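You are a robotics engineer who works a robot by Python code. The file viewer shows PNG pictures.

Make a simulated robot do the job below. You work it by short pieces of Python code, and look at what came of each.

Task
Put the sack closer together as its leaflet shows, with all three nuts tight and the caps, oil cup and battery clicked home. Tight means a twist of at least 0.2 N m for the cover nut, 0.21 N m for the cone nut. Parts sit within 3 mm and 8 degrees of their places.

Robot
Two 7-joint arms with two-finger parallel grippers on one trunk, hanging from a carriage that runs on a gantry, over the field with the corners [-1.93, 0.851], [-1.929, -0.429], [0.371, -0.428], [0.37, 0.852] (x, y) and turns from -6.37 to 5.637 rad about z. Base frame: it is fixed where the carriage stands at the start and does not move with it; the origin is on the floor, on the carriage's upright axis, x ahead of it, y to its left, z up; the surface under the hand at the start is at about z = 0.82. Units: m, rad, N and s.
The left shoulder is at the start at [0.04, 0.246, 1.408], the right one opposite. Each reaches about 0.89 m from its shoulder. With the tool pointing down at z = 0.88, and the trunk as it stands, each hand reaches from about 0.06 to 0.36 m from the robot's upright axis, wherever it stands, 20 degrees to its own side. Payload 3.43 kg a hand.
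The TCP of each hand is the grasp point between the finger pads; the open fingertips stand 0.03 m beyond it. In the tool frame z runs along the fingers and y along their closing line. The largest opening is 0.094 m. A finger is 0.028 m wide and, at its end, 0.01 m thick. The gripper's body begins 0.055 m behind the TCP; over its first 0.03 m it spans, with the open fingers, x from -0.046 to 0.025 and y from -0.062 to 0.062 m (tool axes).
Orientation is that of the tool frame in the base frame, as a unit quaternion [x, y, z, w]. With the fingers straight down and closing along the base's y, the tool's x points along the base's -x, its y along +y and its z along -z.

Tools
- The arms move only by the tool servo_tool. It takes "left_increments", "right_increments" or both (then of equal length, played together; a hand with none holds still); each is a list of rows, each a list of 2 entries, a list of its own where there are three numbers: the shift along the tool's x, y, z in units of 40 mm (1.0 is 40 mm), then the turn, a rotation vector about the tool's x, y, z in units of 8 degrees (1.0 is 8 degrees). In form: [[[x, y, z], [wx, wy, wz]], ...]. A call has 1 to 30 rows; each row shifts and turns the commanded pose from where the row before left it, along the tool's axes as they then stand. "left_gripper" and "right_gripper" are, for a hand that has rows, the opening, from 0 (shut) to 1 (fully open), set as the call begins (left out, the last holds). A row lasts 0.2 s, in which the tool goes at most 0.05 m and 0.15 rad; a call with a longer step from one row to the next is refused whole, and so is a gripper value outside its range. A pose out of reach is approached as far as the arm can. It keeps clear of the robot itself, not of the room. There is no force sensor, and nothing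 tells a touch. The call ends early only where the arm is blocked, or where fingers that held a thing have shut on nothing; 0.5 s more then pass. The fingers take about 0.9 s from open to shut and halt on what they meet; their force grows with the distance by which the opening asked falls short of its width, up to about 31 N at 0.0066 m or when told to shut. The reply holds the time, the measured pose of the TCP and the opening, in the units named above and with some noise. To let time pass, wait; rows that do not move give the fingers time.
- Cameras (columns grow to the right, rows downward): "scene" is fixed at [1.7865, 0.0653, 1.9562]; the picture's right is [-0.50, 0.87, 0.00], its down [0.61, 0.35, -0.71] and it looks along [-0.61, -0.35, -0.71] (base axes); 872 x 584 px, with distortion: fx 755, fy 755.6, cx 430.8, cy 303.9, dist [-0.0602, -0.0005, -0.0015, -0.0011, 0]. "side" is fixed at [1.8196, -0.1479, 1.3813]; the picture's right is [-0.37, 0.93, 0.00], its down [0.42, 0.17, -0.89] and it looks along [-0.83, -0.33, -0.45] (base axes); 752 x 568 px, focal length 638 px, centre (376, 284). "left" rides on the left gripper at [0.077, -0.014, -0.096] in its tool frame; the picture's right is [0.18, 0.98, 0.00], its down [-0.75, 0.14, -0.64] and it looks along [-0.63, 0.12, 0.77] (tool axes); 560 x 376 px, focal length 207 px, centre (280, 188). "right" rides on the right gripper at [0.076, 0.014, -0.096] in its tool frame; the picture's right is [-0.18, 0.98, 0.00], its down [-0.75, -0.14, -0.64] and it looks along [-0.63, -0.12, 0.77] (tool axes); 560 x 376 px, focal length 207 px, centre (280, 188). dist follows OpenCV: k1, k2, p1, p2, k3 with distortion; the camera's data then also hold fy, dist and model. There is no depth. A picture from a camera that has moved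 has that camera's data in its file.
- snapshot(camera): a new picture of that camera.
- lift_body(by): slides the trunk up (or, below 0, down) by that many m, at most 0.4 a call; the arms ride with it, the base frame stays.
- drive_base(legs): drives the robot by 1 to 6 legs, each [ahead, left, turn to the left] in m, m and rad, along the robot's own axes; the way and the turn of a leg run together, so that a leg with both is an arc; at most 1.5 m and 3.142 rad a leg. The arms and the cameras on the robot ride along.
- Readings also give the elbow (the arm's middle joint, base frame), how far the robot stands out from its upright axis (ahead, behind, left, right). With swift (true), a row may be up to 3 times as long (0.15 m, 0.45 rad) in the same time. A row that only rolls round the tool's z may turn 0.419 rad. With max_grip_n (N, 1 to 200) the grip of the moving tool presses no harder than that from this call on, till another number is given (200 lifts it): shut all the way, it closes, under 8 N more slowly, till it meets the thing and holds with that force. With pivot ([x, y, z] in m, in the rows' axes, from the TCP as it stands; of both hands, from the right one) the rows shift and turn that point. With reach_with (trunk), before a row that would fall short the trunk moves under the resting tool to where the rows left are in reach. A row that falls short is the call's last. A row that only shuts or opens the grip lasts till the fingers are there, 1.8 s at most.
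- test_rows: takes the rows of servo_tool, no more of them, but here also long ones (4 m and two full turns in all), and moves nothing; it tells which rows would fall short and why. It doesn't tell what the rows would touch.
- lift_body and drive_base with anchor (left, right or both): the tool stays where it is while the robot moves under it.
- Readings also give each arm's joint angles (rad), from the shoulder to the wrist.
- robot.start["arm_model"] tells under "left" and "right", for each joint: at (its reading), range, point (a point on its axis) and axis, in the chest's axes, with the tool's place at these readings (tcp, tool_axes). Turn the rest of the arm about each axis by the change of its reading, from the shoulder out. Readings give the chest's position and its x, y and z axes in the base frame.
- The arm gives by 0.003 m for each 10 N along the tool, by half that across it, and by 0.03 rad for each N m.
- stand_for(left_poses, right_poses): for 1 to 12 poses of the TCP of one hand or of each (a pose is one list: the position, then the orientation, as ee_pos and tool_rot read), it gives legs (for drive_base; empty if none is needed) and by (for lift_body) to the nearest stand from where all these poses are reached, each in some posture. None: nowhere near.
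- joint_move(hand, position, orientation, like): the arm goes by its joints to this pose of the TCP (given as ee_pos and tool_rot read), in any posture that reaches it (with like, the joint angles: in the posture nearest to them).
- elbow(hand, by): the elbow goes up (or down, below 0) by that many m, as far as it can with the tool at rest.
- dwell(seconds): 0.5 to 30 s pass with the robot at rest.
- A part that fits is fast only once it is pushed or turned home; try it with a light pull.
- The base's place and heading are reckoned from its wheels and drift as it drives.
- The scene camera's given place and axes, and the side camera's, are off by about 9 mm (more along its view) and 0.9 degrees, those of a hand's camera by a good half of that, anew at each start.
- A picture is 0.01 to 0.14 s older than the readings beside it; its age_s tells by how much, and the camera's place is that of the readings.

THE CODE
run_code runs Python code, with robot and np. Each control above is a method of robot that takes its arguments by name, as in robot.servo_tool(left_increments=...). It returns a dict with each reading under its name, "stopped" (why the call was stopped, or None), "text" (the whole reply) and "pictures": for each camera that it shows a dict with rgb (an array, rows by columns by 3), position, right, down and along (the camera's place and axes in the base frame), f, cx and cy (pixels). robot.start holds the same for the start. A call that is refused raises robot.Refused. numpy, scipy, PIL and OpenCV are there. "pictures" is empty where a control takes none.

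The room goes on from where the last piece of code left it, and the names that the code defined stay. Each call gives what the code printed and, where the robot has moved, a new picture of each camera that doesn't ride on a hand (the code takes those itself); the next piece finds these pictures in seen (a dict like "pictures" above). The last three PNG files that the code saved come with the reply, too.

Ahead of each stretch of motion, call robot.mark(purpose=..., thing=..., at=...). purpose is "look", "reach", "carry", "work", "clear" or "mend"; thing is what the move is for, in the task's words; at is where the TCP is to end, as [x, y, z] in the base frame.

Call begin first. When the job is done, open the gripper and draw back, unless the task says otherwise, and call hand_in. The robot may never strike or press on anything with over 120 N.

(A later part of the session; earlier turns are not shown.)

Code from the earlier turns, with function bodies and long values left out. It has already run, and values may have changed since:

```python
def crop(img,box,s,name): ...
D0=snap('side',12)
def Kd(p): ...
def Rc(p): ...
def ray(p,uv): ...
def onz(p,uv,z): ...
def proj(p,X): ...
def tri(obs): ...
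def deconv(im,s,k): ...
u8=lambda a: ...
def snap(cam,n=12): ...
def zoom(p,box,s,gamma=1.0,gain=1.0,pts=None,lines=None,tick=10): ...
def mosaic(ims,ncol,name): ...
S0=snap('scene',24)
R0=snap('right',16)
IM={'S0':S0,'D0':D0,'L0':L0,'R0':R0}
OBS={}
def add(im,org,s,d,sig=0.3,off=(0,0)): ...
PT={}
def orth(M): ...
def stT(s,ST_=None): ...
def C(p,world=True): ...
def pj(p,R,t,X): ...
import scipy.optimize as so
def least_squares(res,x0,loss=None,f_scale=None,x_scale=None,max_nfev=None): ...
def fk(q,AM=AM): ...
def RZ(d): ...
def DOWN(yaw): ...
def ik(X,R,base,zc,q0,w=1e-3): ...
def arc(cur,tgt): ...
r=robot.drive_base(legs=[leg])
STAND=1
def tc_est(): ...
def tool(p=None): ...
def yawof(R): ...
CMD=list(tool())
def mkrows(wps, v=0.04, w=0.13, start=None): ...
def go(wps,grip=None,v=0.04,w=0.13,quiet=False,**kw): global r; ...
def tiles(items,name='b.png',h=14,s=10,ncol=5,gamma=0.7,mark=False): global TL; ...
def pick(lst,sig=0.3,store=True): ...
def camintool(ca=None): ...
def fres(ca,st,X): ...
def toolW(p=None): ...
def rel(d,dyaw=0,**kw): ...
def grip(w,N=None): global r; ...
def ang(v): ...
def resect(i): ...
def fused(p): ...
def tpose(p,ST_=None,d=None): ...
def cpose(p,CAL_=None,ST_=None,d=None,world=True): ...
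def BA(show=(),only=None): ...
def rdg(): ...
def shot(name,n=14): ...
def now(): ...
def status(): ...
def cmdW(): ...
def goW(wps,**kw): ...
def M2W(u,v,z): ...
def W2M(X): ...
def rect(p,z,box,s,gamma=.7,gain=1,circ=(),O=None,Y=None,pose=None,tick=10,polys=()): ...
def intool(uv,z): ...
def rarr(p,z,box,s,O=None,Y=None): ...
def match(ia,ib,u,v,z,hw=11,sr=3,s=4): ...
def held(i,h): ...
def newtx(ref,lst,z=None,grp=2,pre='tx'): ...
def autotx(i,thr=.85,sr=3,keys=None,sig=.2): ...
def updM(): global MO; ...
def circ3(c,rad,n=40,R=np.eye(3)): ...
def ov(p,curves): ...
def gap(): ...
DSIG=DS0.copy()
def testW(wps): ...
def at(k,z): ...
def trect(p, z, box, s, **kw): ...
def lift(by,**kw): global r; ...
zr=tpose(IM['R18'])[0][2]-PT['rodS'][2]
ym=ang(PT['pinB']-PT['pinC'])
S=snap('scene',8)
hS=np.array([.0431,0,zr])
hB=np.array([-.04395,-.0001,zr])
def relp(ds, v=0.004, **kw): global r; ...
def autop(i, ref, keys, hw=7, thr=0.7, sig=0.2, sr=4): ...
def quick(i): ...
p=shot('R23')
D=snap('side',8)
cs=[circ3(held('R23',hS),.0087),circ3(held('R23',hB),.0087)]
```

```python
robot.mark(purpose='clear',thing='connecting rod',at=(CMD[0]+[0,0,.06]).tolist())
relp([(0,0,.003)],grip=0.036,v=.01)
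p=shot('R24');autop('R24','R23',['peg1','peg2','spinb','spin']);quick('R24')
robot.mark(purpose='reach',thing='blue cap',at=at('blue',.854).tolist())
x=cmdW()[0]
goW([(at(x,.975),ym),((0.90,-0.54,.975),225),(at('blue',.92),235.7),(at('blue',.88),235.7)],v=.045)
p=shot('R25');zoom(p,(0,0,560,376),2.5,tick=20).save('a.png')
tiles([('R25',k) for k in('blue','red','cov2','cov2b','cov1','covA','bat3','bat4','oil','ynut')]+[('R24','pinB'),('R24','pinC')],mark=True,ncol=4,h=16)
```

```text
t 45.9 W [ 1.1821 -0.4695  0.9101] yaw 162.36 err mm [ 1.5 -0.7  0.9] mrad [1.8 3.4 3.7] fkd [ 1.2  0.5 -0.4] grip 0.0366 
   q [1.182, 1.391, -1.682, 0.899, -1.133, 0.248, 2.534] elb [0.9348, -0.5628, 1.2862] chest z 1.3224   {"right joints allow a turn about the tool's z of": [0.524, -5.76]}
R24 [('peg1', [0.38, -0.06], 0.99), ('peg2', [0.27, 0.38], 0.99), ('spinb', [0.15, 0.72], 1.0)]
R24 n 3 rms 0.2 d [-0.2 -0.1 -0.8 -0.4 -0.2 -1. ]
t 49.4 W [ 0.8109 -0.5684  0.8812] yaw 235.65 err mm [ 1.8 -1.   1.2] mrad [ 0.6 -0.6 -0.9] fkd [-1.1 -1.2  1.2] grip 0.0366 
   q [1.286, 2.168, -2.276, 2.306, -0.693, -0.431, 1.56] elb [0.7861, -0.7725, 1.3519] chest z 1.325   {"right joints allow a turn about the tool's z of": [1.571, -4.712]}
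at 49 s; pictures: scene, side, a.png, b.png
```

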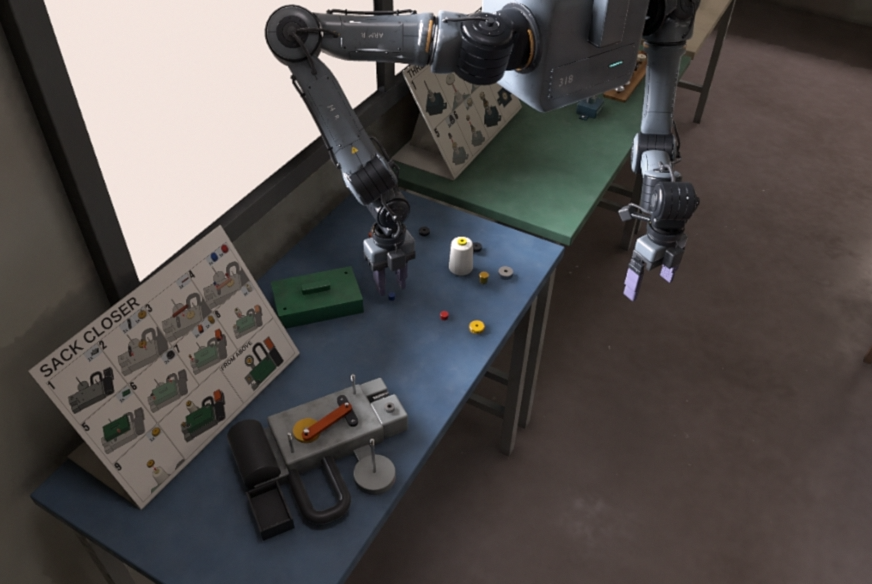

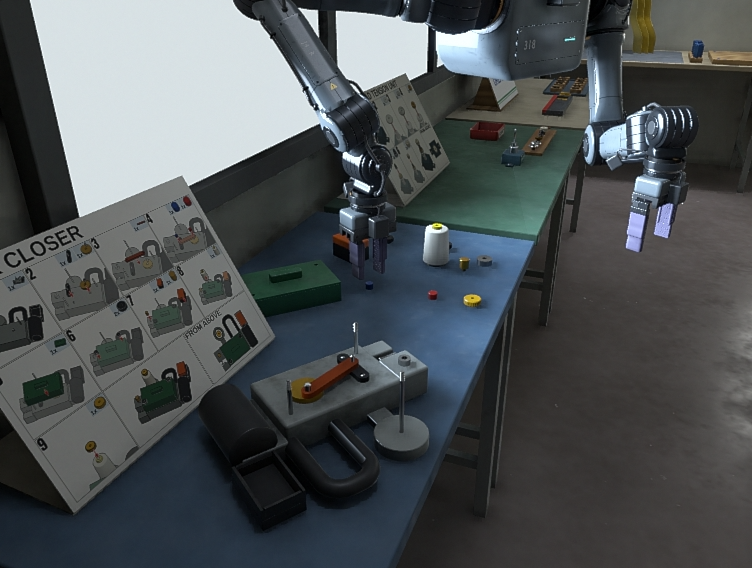

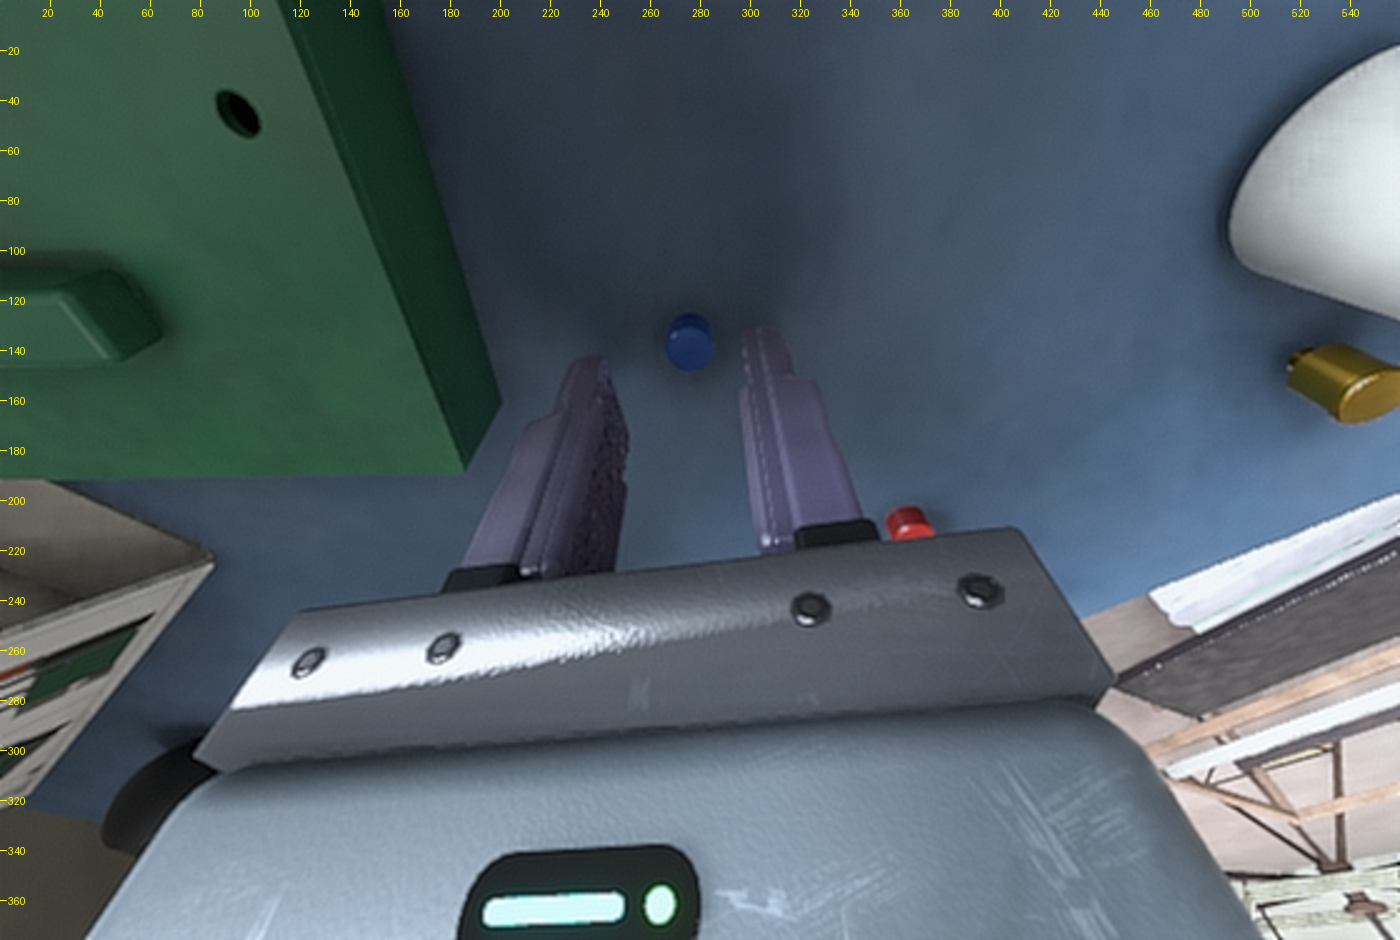

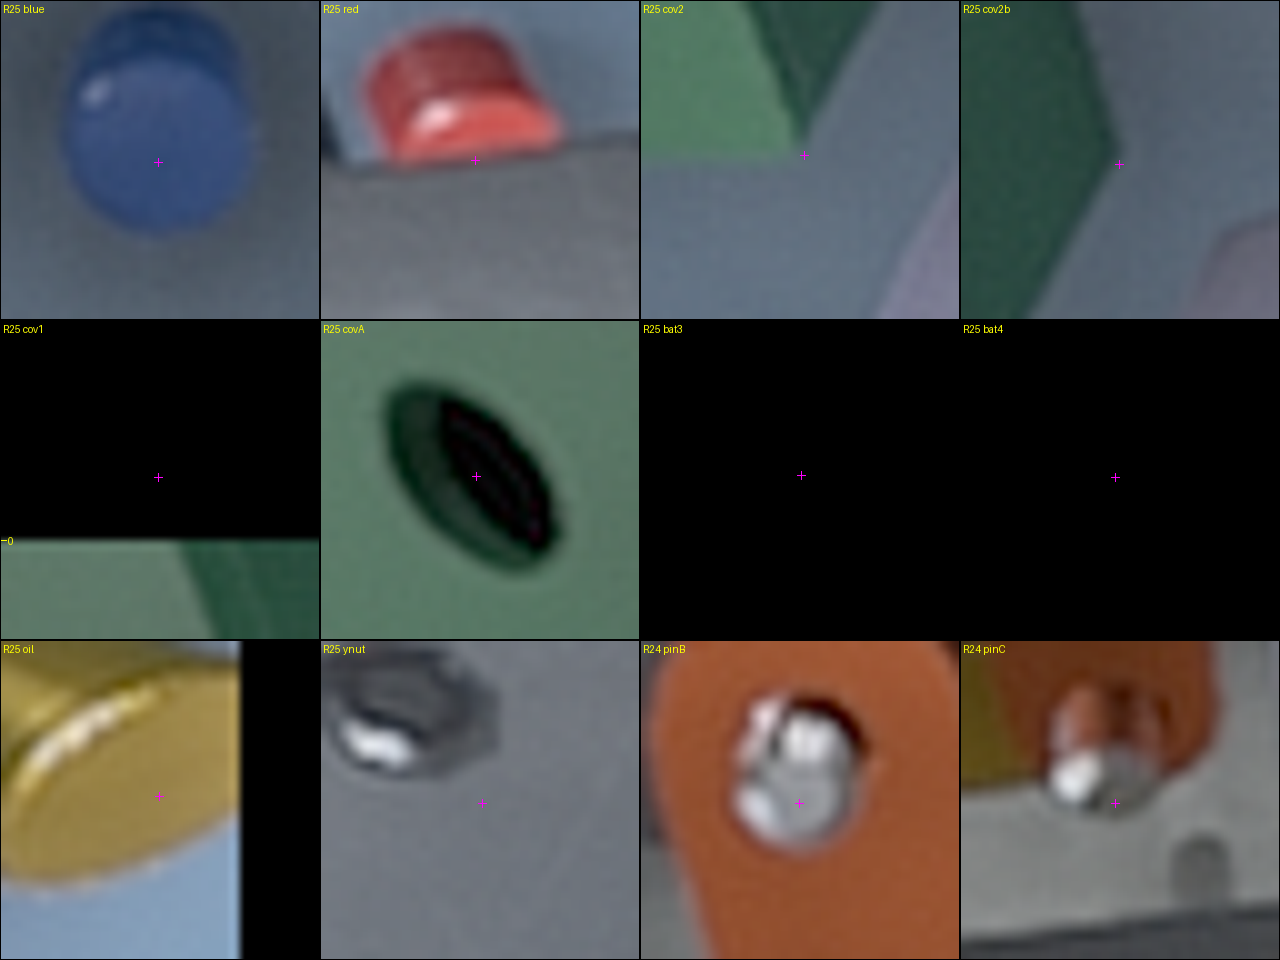

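```python
pick([(159,149,.25),(800,164,.4),(1120,158,.4),(473,477,.2),(801,799,.4),(1109,793,.5)])
BA(['blue','red','pinB','pinC','covA','covB'],only=['R24','R25']);updM()
print('back corner',onz(C(S0),(367.5,178.5),.8206),onz(C(S0),(31,497),.8206),'window',tri([(C(S0),(139,281)),(C(D0),(78,213))]),tri([(C(S0),(378,90)),(C(D0),(325,118))]))
def err():
    p=now();return tpose(p)[0]-cmdW()[0]
e=tpose(IM['R25'])[0]-cmdW()[0];print(e)
goW([(at('blue',.8545)-.7*e,235.7)],v=.02)
grip(0,200)
p=shot('R26');zb=tpose(p)[0][2]-PT['blue'][2];print(zb)
trect(p,zb,(-14,-14,14,14),25,circ=[(0,0,7)],tick=2).save('a.png')
tiles([('R26',k) for k in('cov2','cov2b','covA')],mark=True,ncol=4,h=18)
```

```text
chi2 270.1 dof 497
right [ 3.74  2.44  1.18  5.42  6.37 -5.98] sd [0.2 0.4 0.6 1.  1.  0.9] stands {1: [-2.9, 0.6, 0.7]}
R24 rms 0.23 d [-0.1 -0.2 -0.4 -0.5 -0.2 -0.4] []
R25 rms 0.3 d [ 0.1  0.2 -0.1  0.2 -0.   0. ] []
blue [ 0.8089 -0.568   0.8305] [1.4 1.1 0.8]
red [ 0.8032 -0.4421  0.8313] [1.3 1.1 0.8]
pinB [ 1.141  -0.4562  0.8939] [1.4 1.8 0.7]
pinC [ 1.2243 -0.4831  0.8939] [1.5 2.  0.7]
covA [ 0.8251 -0.6727  0.8591] [1.6 1.2 0.8]
covB [ 0.9794 -0.7195  0.8591] [1.7 1.5 0.8]
back corner [ 0.463  -0.8532  0.8206] [ 1.5392 -0.8473  0.8206] window (array([ 1.2183, -0.8199,  1.0816]), [np.float64(0.0034286850875237004), np.float64(0.0034286850875233925)]) (array([ 0.3966, -0.8542,  1.0406]), [np.float64(4.6948511738355865e-05), np.float64(4.6948511738467253e-05)])
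[ 0.0018 -0.0009  0.0011]
t 50.4 W [ 0.8092 -0.5671  0.8556] yaw 235.55 err mm [1.6 0.3 1.9] mrad [ 1.3  0.3 -2.6] fkd [-0.  -0.5 -0.7] grip 0.0366 
   q [1.297, 2.084, -2.374, 2.25, -0.586, -0.449, 1.552] elb [0.8078, -0.7575, 1.3399] chest z 1.3229   {"right joints allow a turn about the tool's z of": [1.571, -4.712]}
t 51.3 W [ 0.8091 -0.5671  0.8556] yaw 235.55 err mm [1.5 0.2 1.9] mrad [ 1.3  0.3 -2.6] fkd [ 0.1 -0.3 -0.6] grip 0.0136 
   q [1.297, 2.084, -2.374, 2.25, -0.586, -0.449, 1.552] elb [0.8078, -0.7575, 1.3399] chest z 1.3229   {"right joints allow a turn about the tool's z of": [1.571, -4.712]}
0.02511118586772021
at 51 s; pictures: scene, side, a.png, b.png
```

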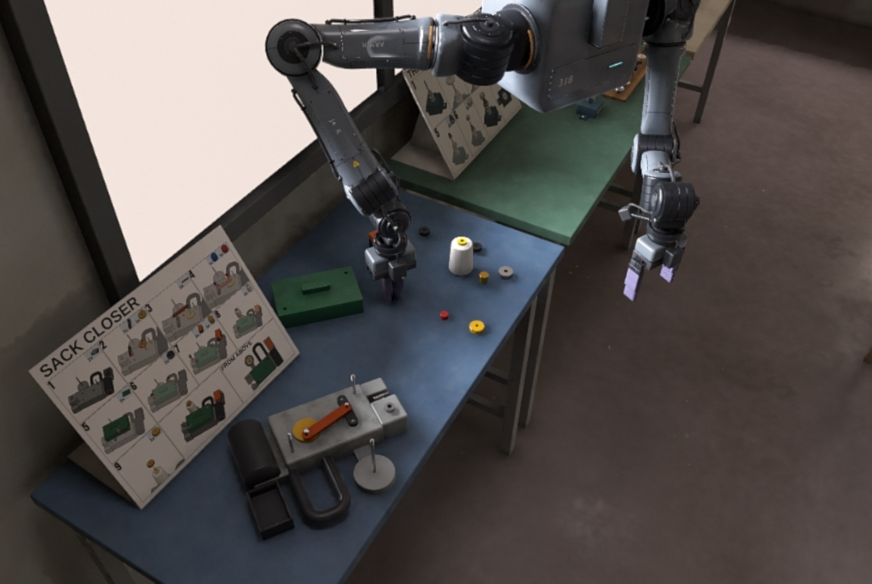

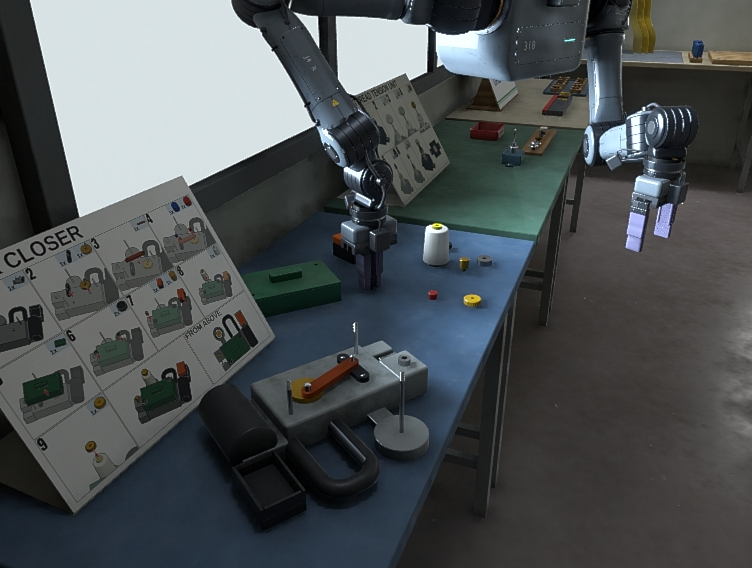

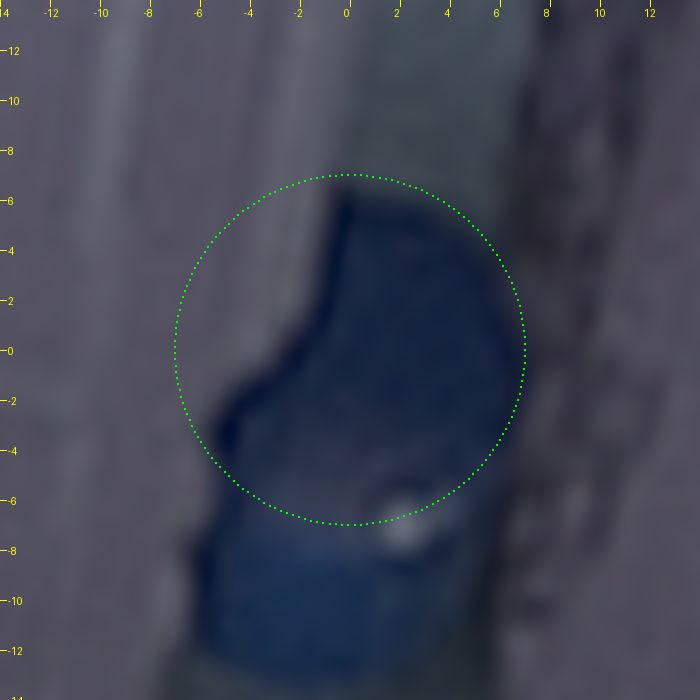

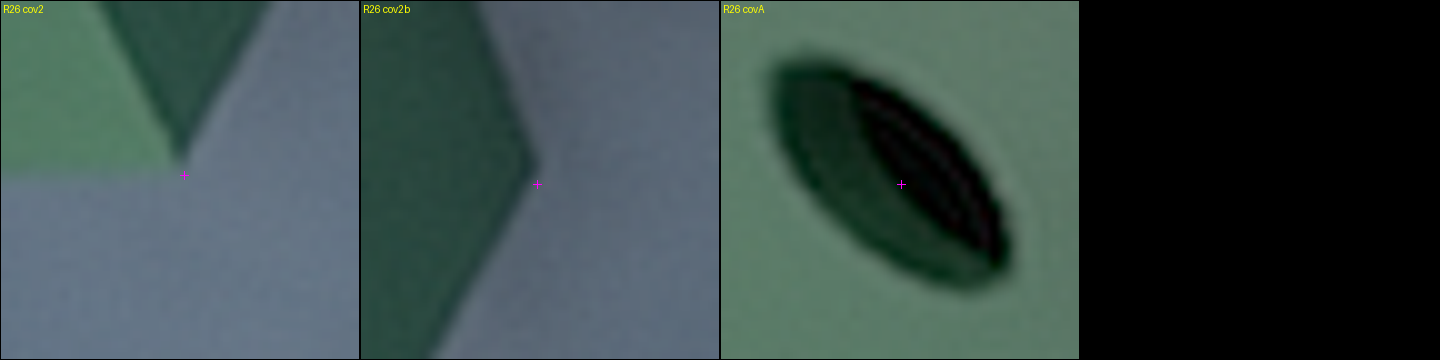

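```python
pick([(181,169,.4),(540,165,.4),(890,173,.2)]);quick('R26');zb=tpose(IM['R26'])[0][2]-PT['blue'][2];print(zb)
hb=np.array([.0008,.0001,zb]);Rg=DOWN(235.7);tg=PT['pinB']-Rg@hb
robot.mark(purpose='carry',thing='blue cap',at=at(tg,.921).tolist())
x=cmdW()[0]
goW([(x+[.004,.004,.018],235.7),((0.92,-0.49,.91),235.7),((1.04,-0.44,.97),235.7),(at(tg,.968),235.7),(at(tg-[.001,0,0],.9325),235.7)])
p=shot('R27');autotx('R27',thr=.75);autop('R27','R10',['peg1','oilsock','stud2b']);zoom(p,(0,0,560,376),2.5,tick=20).save('a.png')
tiles([('R27',k) for k in('peg1','stud1','oilsock','pinB','pinC','stud2b','stud2')],mark=True,ncol=4,h=16)
trect(p,zb,(-14,-24,14,14),22,circ=[(-.1,-.8,7)],tick=2).save('c.png')
```

```text
R26 n 3 rms 0.54 d [ 0.2  0.5  0.3  0.7 -1.1 -1.4]
0.025403243946569454
t 54.2 W [ 1.1415 -0.4558  0.9348] yaw 235.53 err mm [ 0.9 -0.2  2.3] mrad [ 0.3 -0.4 -3. ] fkd [ 0.8 -0.6  0.3] grip 0.0136 
   q [1.293, 1.538, -1.71, 1.227, -1.171, 0.127, 1.407] elb [0.9208, -0.6064, 1.3058] chest z 1.3227   {"right joints allow a turn about the tool's z of": [1.571, -4.363]}
R27 texture 5 of 5 shift [0.52 0.17] sd [0.13 0.05]
R27 [('peg1', [0.34, 0.49], 0.98), ('oilsock', [-0.16, 0.74], 0.97), ('stud2b', [0.56, 0.31], 0.97)]
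at 54 s; pictures: scene, side, a.png, b.png, c.png
```

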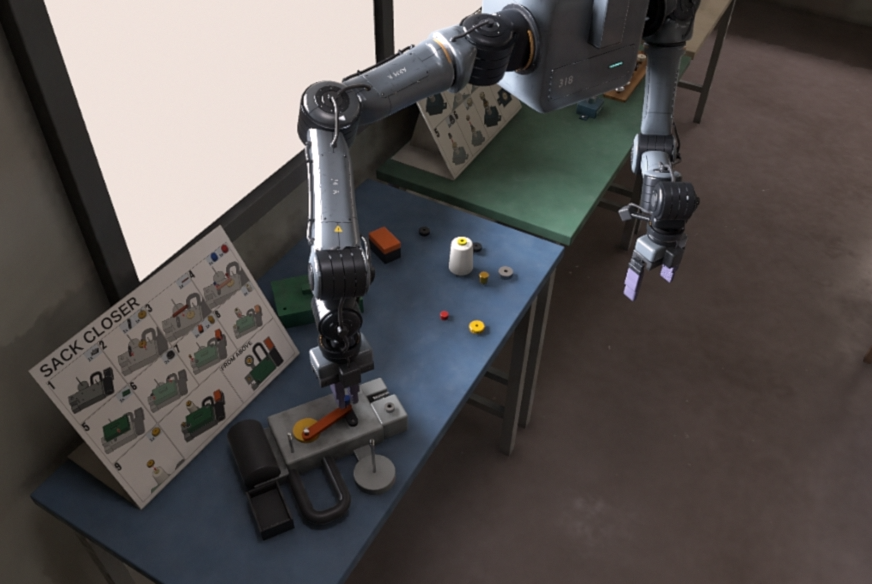

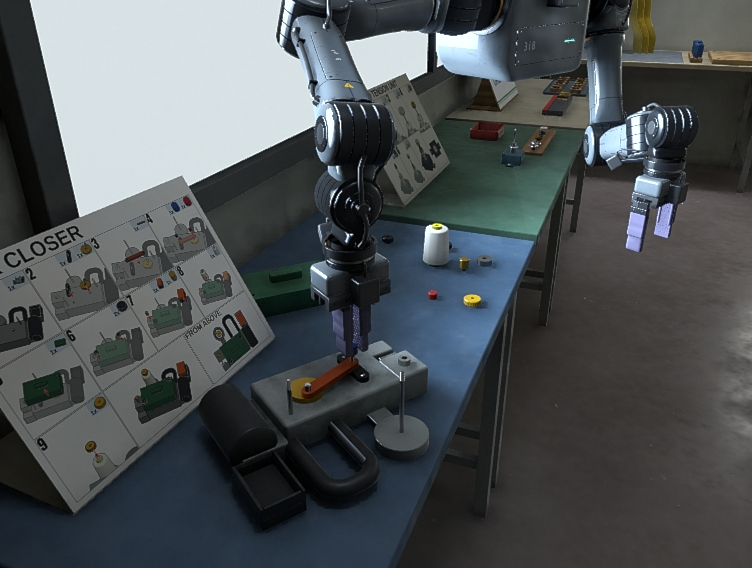

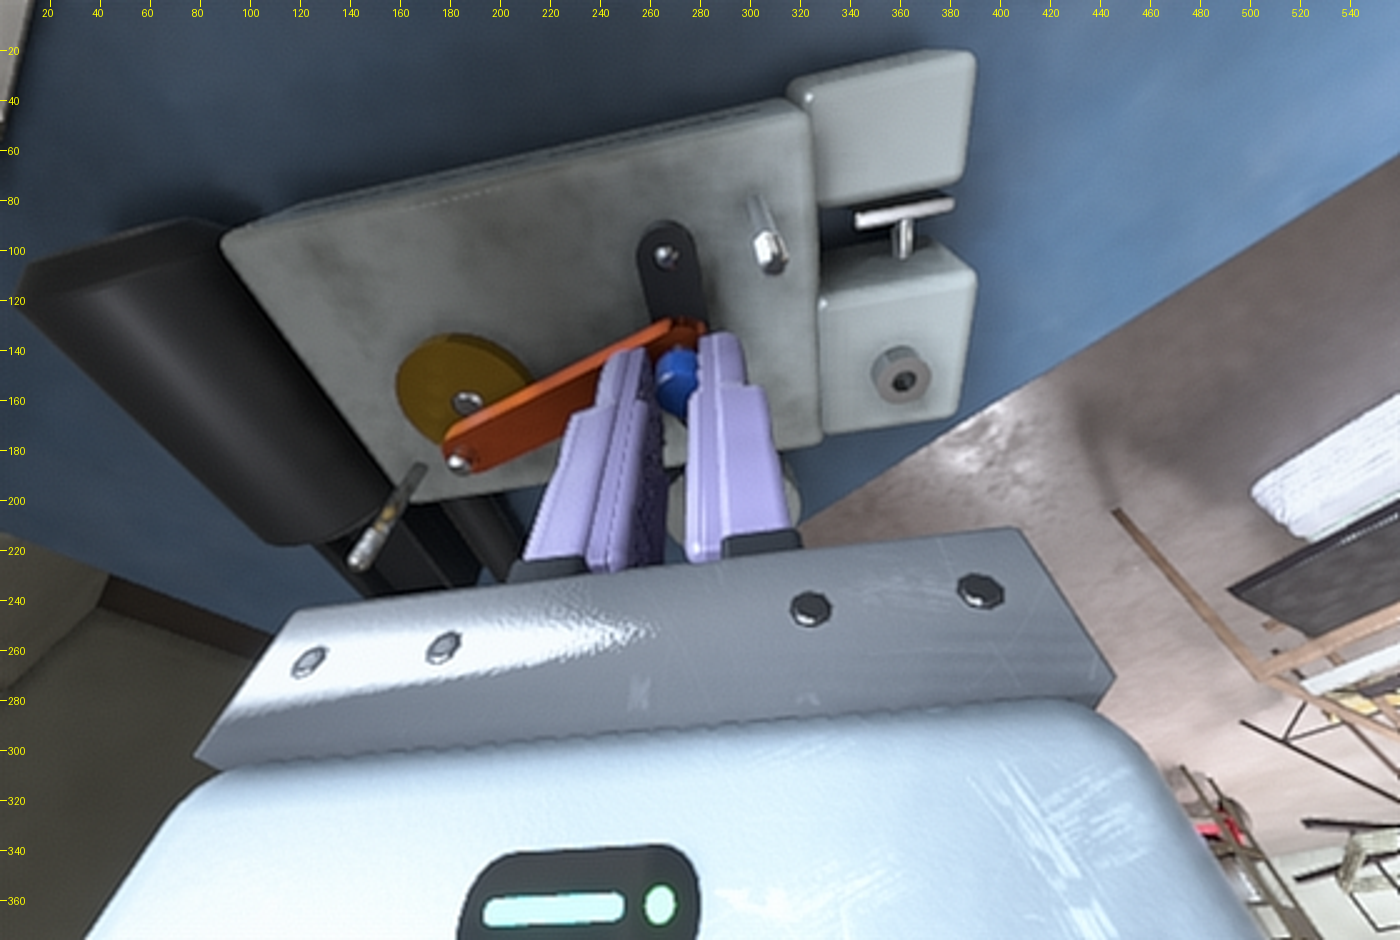

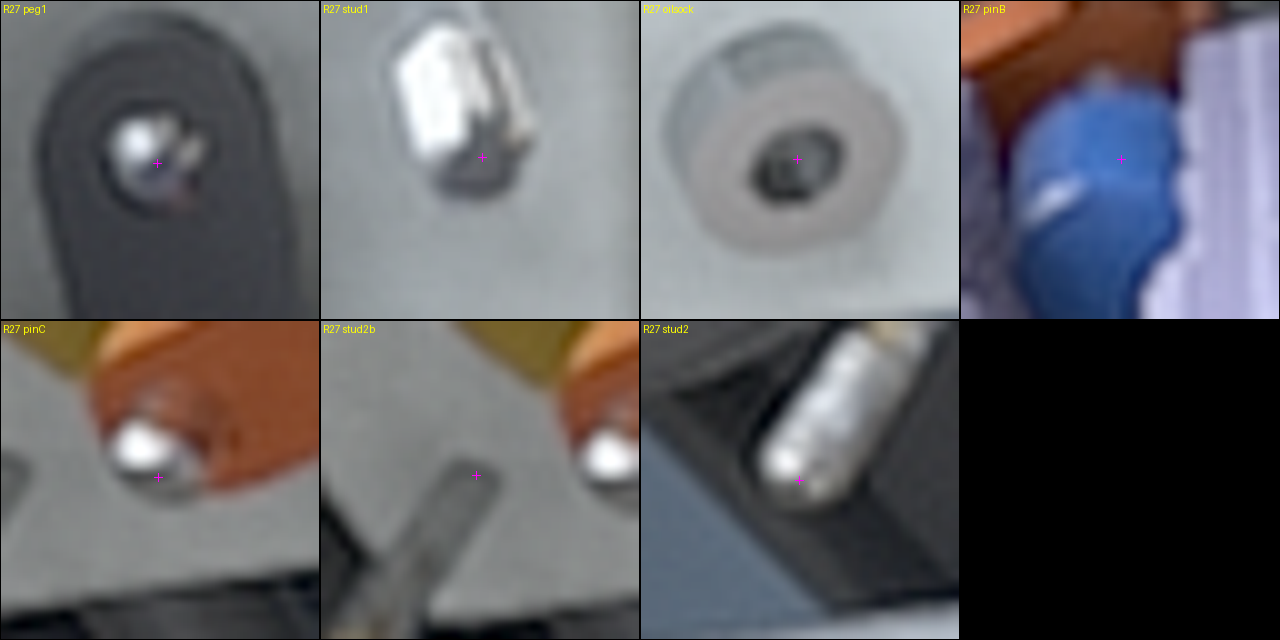

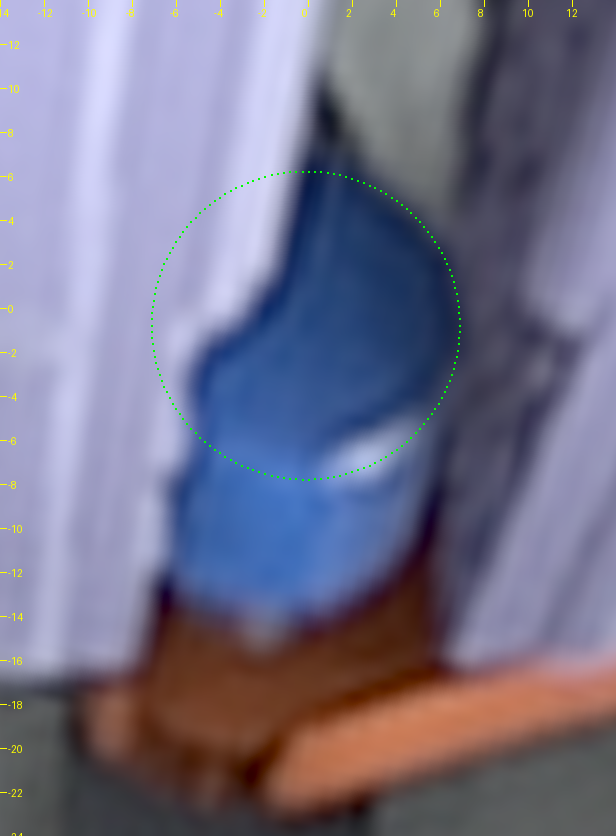

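```python
pick([(479,168,.4),(159,472,.5),(799,481,.5)]);quick('R27')
print((PT['pinB']-held('R27',hb+[0,0,.0105]))*1e3)
def tov(curves):
    R,t=camintool();return [(pj(R0,R,t,c[0]),c[1]) if isinstance(c,tuple) else pj(R0,R,t,c) for c in curves]
cs=[circ3(hb+[0,0,.0005],.0069),(circ3(hb+[0,0,.0105],.0069),1)]
def chroma(p,f): a=p['f32'];g=f(a[...,0],a[...,1],a[...,2]);return np.dstack([g,g,g])
D=snap('side',10);D['stand']=0;S=snap('scene',10);S['stand']=0
cw=[circ3(held('R27',hb),.0069),(circ3(held('R27',hb+[0,0,.0105]),.0069),1)]
bl=lambda r_,g,b:(b-r_)/(b+r_+10)*400
mosaic([zoom(IM[i],(250,130,295,175),11,.6,lines=tov(cs)) for i in('R26','R27')]+[zoom(D,(335,335,368,368),15,.6,lines=ov(D,cw))]+[zoom(chroma(IM[i],bl),(250,130,295,175),11,1,lines=tov(cs)) for i in('R26','R27')]+[zoom(S,(330,385,363,418),15,.6,lines=ov(S,cw))],3,'a.png')
```

```text
R27 n 11 rms 0.3 d [-0.2  0.  -0.5 -0.1 -0.8  0.6]
[ 0.2822  0.169  -4.4296]
at 54 s; pictures: a.png
```

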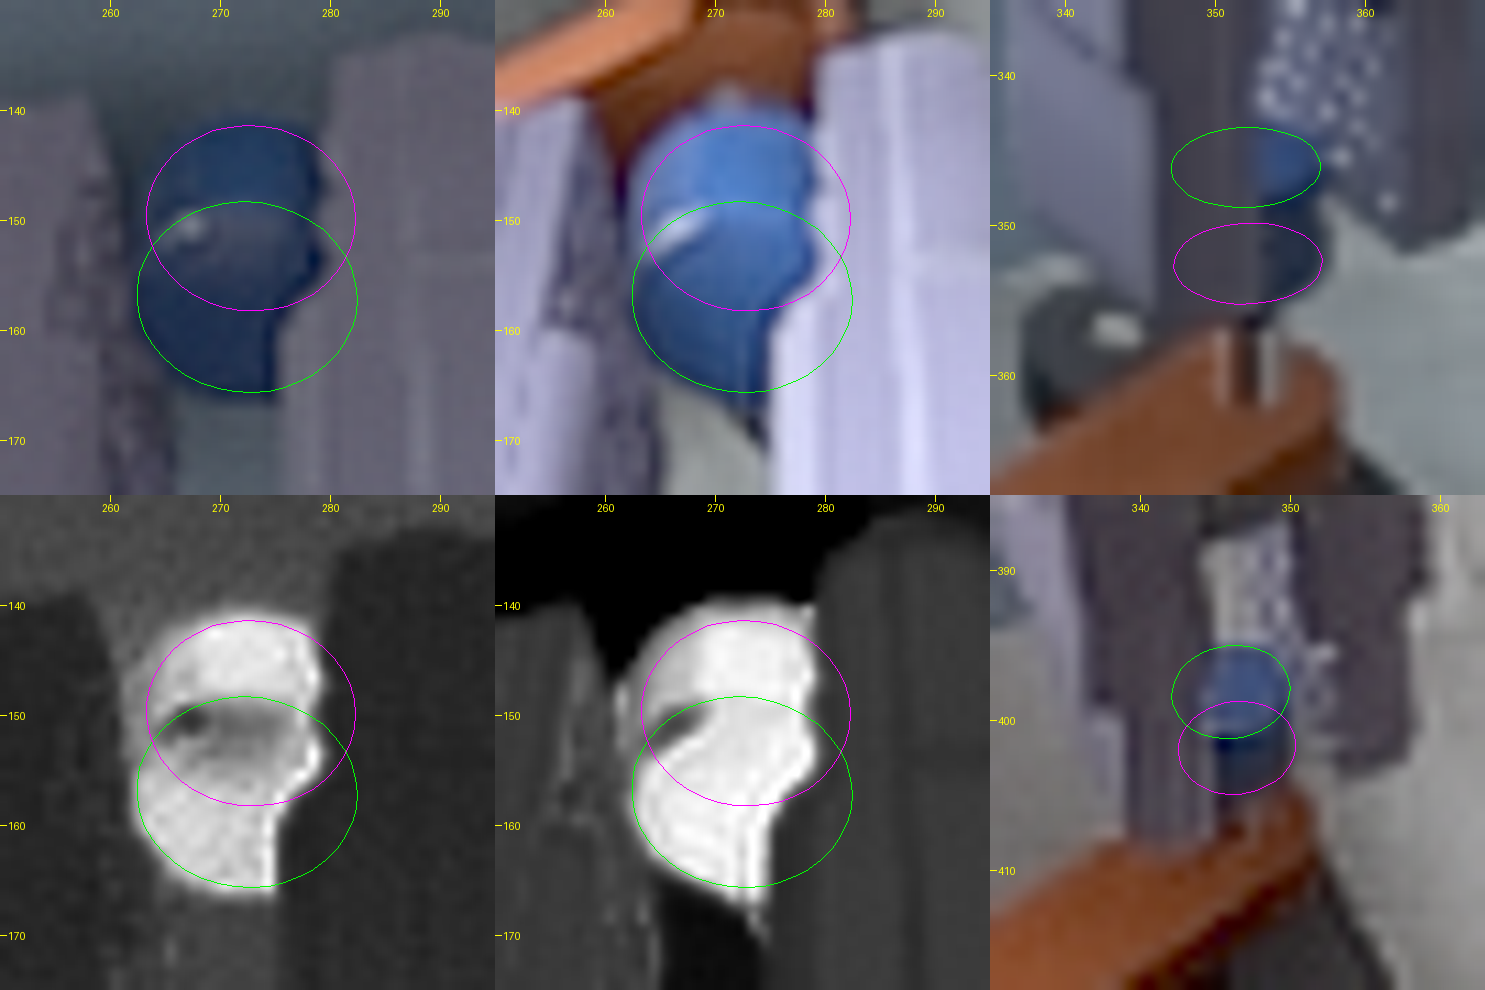

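```python
robot.mark(purpose='work',thing='blue cap',at=at('pinB',.921).tolist())
relp([(.0002,.0002,-.011)],v=.004)
def chk(name,ref,keys,h,k,cs=None,box=(240,115,305,180),dbox=(330,340,375,385)):
    p=shot(name,10);autotx(name,thr=.75);autop(name,ref,keys);quick(name);print('target-held',((PT[k]-held(name,h))*1e3).round(2))
    D=snap('side',8);D['stand']=0
    mosaic([zoom(p,box,700/(box[2]-box[0]),.6,lines=tov(cs) if cs else None),zoom(D,dbox,700/(dbox[2]-dbox[0]),.6)],2,'a.png')
chk('R28','R27',['peg1','oilsock','stud2b','pinC'],hb+[0,0,.0105],'pinB',cs)
```

```text
t 55.3 W [ 1.142  -0.4552  0.9231] yaw 235.56 err mm [1.2 0.2 1.6] mrad [ 0.7 -0.1 -2.5] fkd [-0.1  1.   1.1] grip 0.0136 
   q [1.271, 1.52, -1.724, 1.211, -1.138, 0.141, 1.414] elb [0.9275, -0.601, 1.3057] chest z 1.3226   {"right joints allow a turn about the tool's z of": [1.571, -4.363]}
R28 texture 5 of 5 shift [-0.07  0.02] sd [0.15 0.15]
R28 [('peg1', [0.09, 0.05], 0.98), ('oilsock', [0.17, -0.33], 0.97), ('stud2b', [-0.18, -0.3], 0.98), ('pinC', [-0.3, -0.12], 0.95)]
R28 n 9 rms 0.32 d [-0.1 -0.   0.2 -0.1 -0.3 -0.3]
target-held [-0.34 -0.39  6.6 ]
at 55 s; pictures: scene, side, a.png
```

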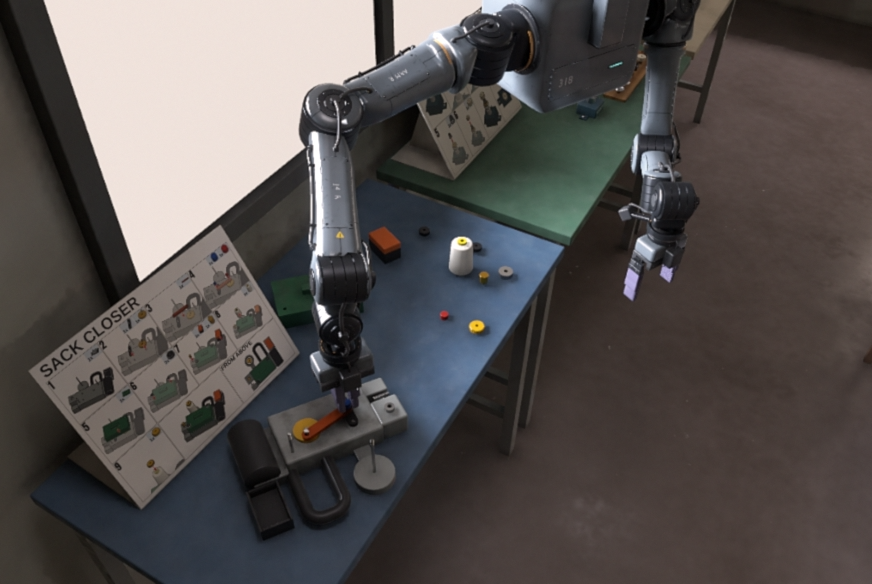

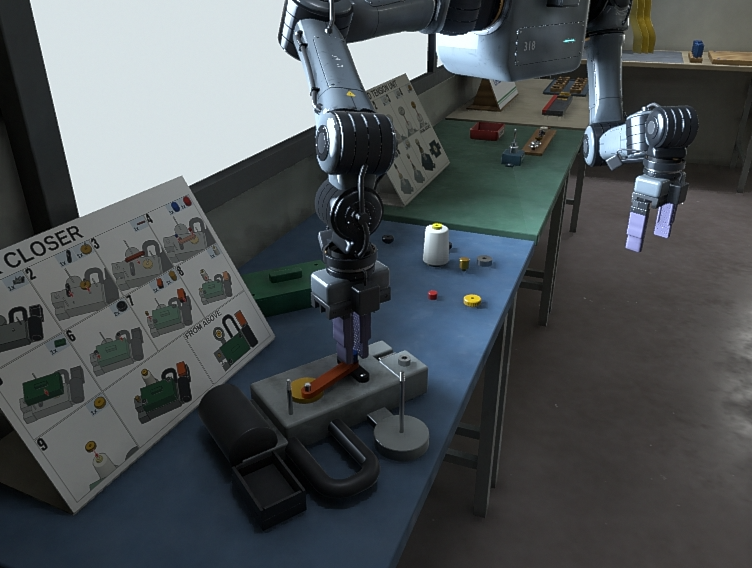

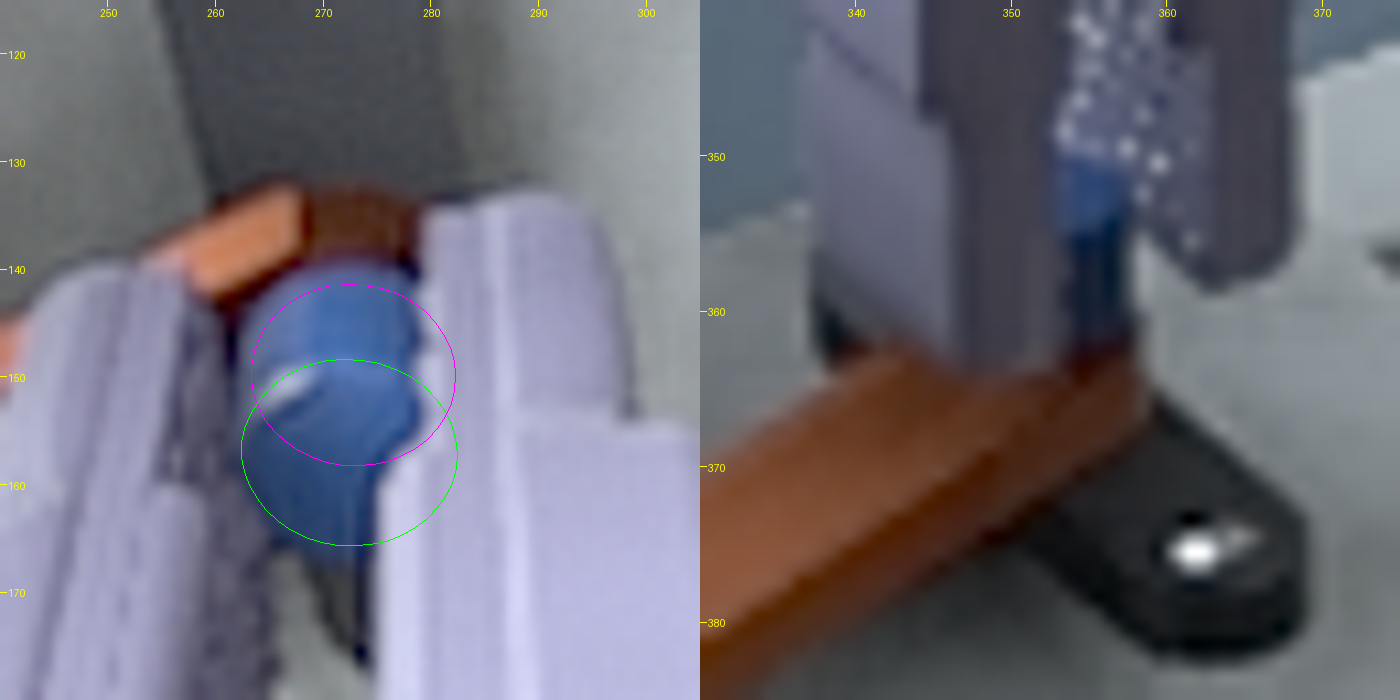

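```python
relp([(0,0,-.009)],v=.004)
chk('R29','R28',['peg1','oilsock','stud2b','pinC'],hb+[0,0,.0105],'pinB',cs)
```

```text
t 56.4 W [ 1.1417 -0.4553  0.9208] yaw 235.51 err mm [1.  0.1 8.3] mrad [ 2.1  5.5 -3.3] fkd [-0.5  0.2  0.7] grip 0.0137 
   q [1.26, 1.513, -1.724, 1.203, -1.131, 0.152, 1.415] elb [0.9243, -0.604, 1.3012] chest z 1.3231   {"right joints allow a turn about the tool's z of": [1.571, -4.363]}
R29 texture 5 of 5 shift [-0.28  0.05] sd [0.09 0.08]
R29 [('peg1', [-0.57, 0.02], 0.96), ('oilsock', [-0.31, -0.05], 0.95), ('stud2b', [-0.36, 0.29], 0.97), ('pinC', [-0.25, 0.11], 0.95)]
R29 n 9 rms 0.3 d [ 0.3 -0.2 -0.   0.2  0.  -0.9]
target-held [-0.28 -0.26  9.05]
at 56 s; pictures: scene, side, a.png
```

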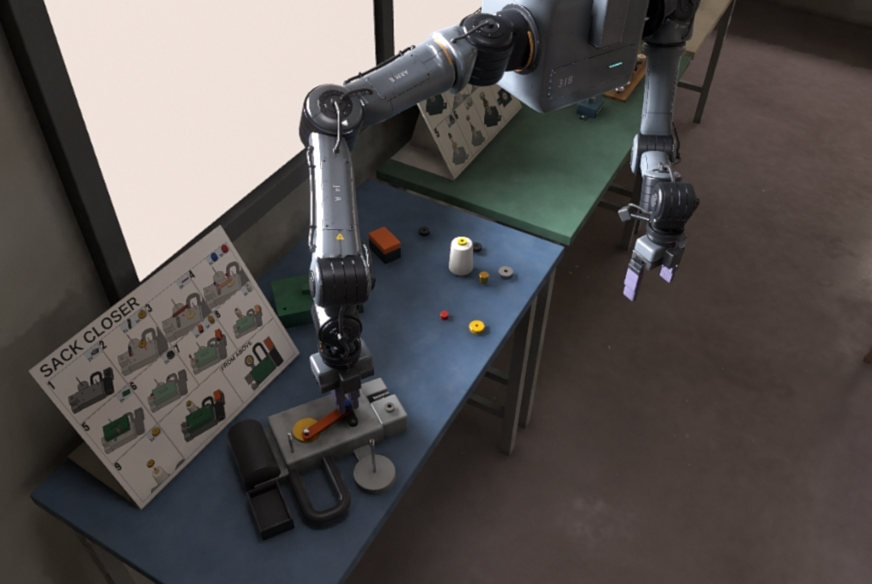

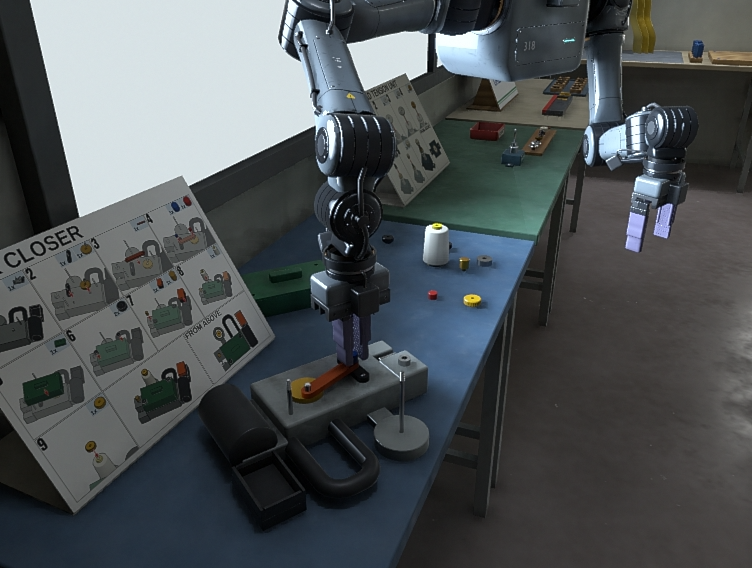

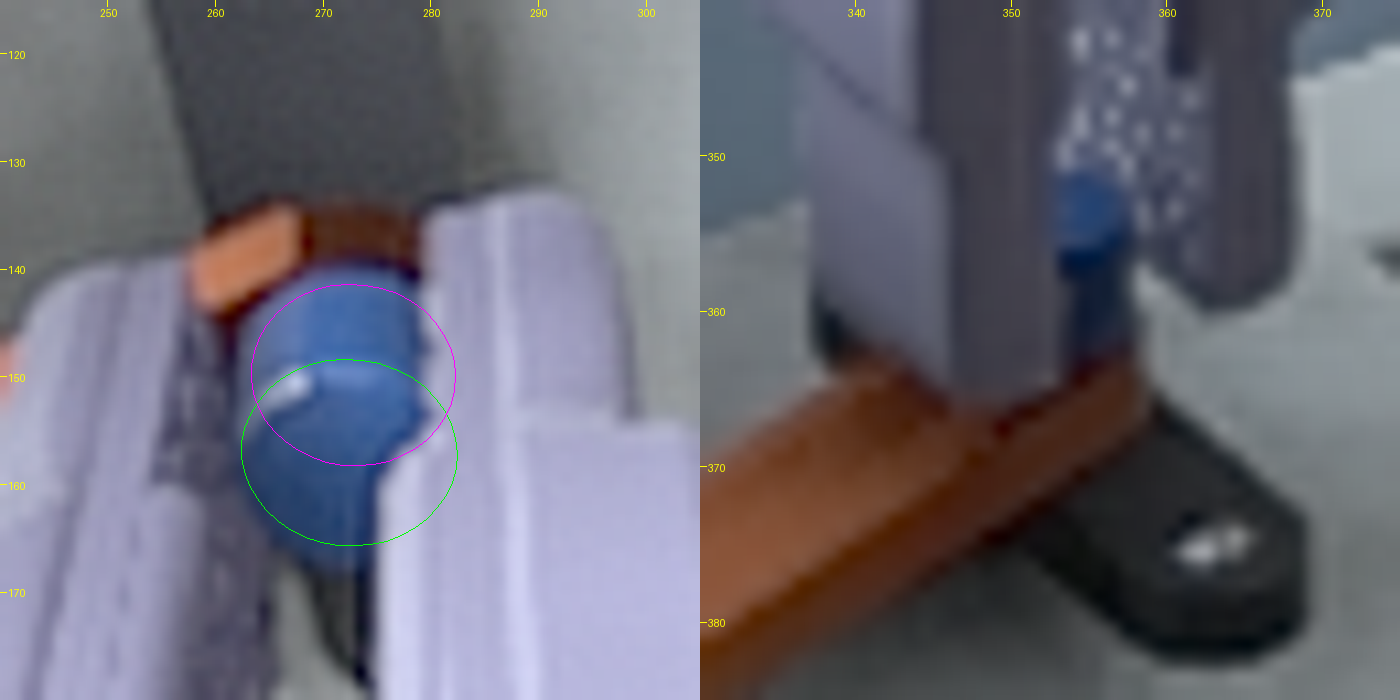

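```python
relp([(0,0,.0097)],v=.005)
chk('R30','R28',['oilsock','stud2b'],hb+[0,0,.0105],'pinB',cs)
mosaic([zoom(IM[i],(160,85,310,215),5,.6) for i in('R29','R30')],2,'b.png')
```

```text
t 57.3 W [ 1.1416 -0.4547  0.9234] yaw 235.65 err mm [0.9 0.8 1.2] mrad [ 0.6 -0.3 -0.8] fkd [-0.9 -0.8  0.5] grip 0.0135 
   q [1.264, 1.52, -1.717, 1.213, -1.138, 0.14, 1.414] elb [0.9227, -0.6049, 1.304] chest z 1.3228   {"right joints allow a turn about the tool's z of": [1.571, -4.363]}
R30 texture 5 of 5 shift [-0.26  0.68] sd [0.05 0.11]
R30 [('oilsock', [-0.54, 0.6], 0.99), ('stud2b', [-0.24, 0.8], 0.99)]
R30 n 7 rms 0.16 d [ 0.1 -0.7 -0.3 -0.2  0.1 -1. ]
target-held [-0.17 -0.34  6.69]
at 57 s; pictures: scene, side, a.png, b.png
```

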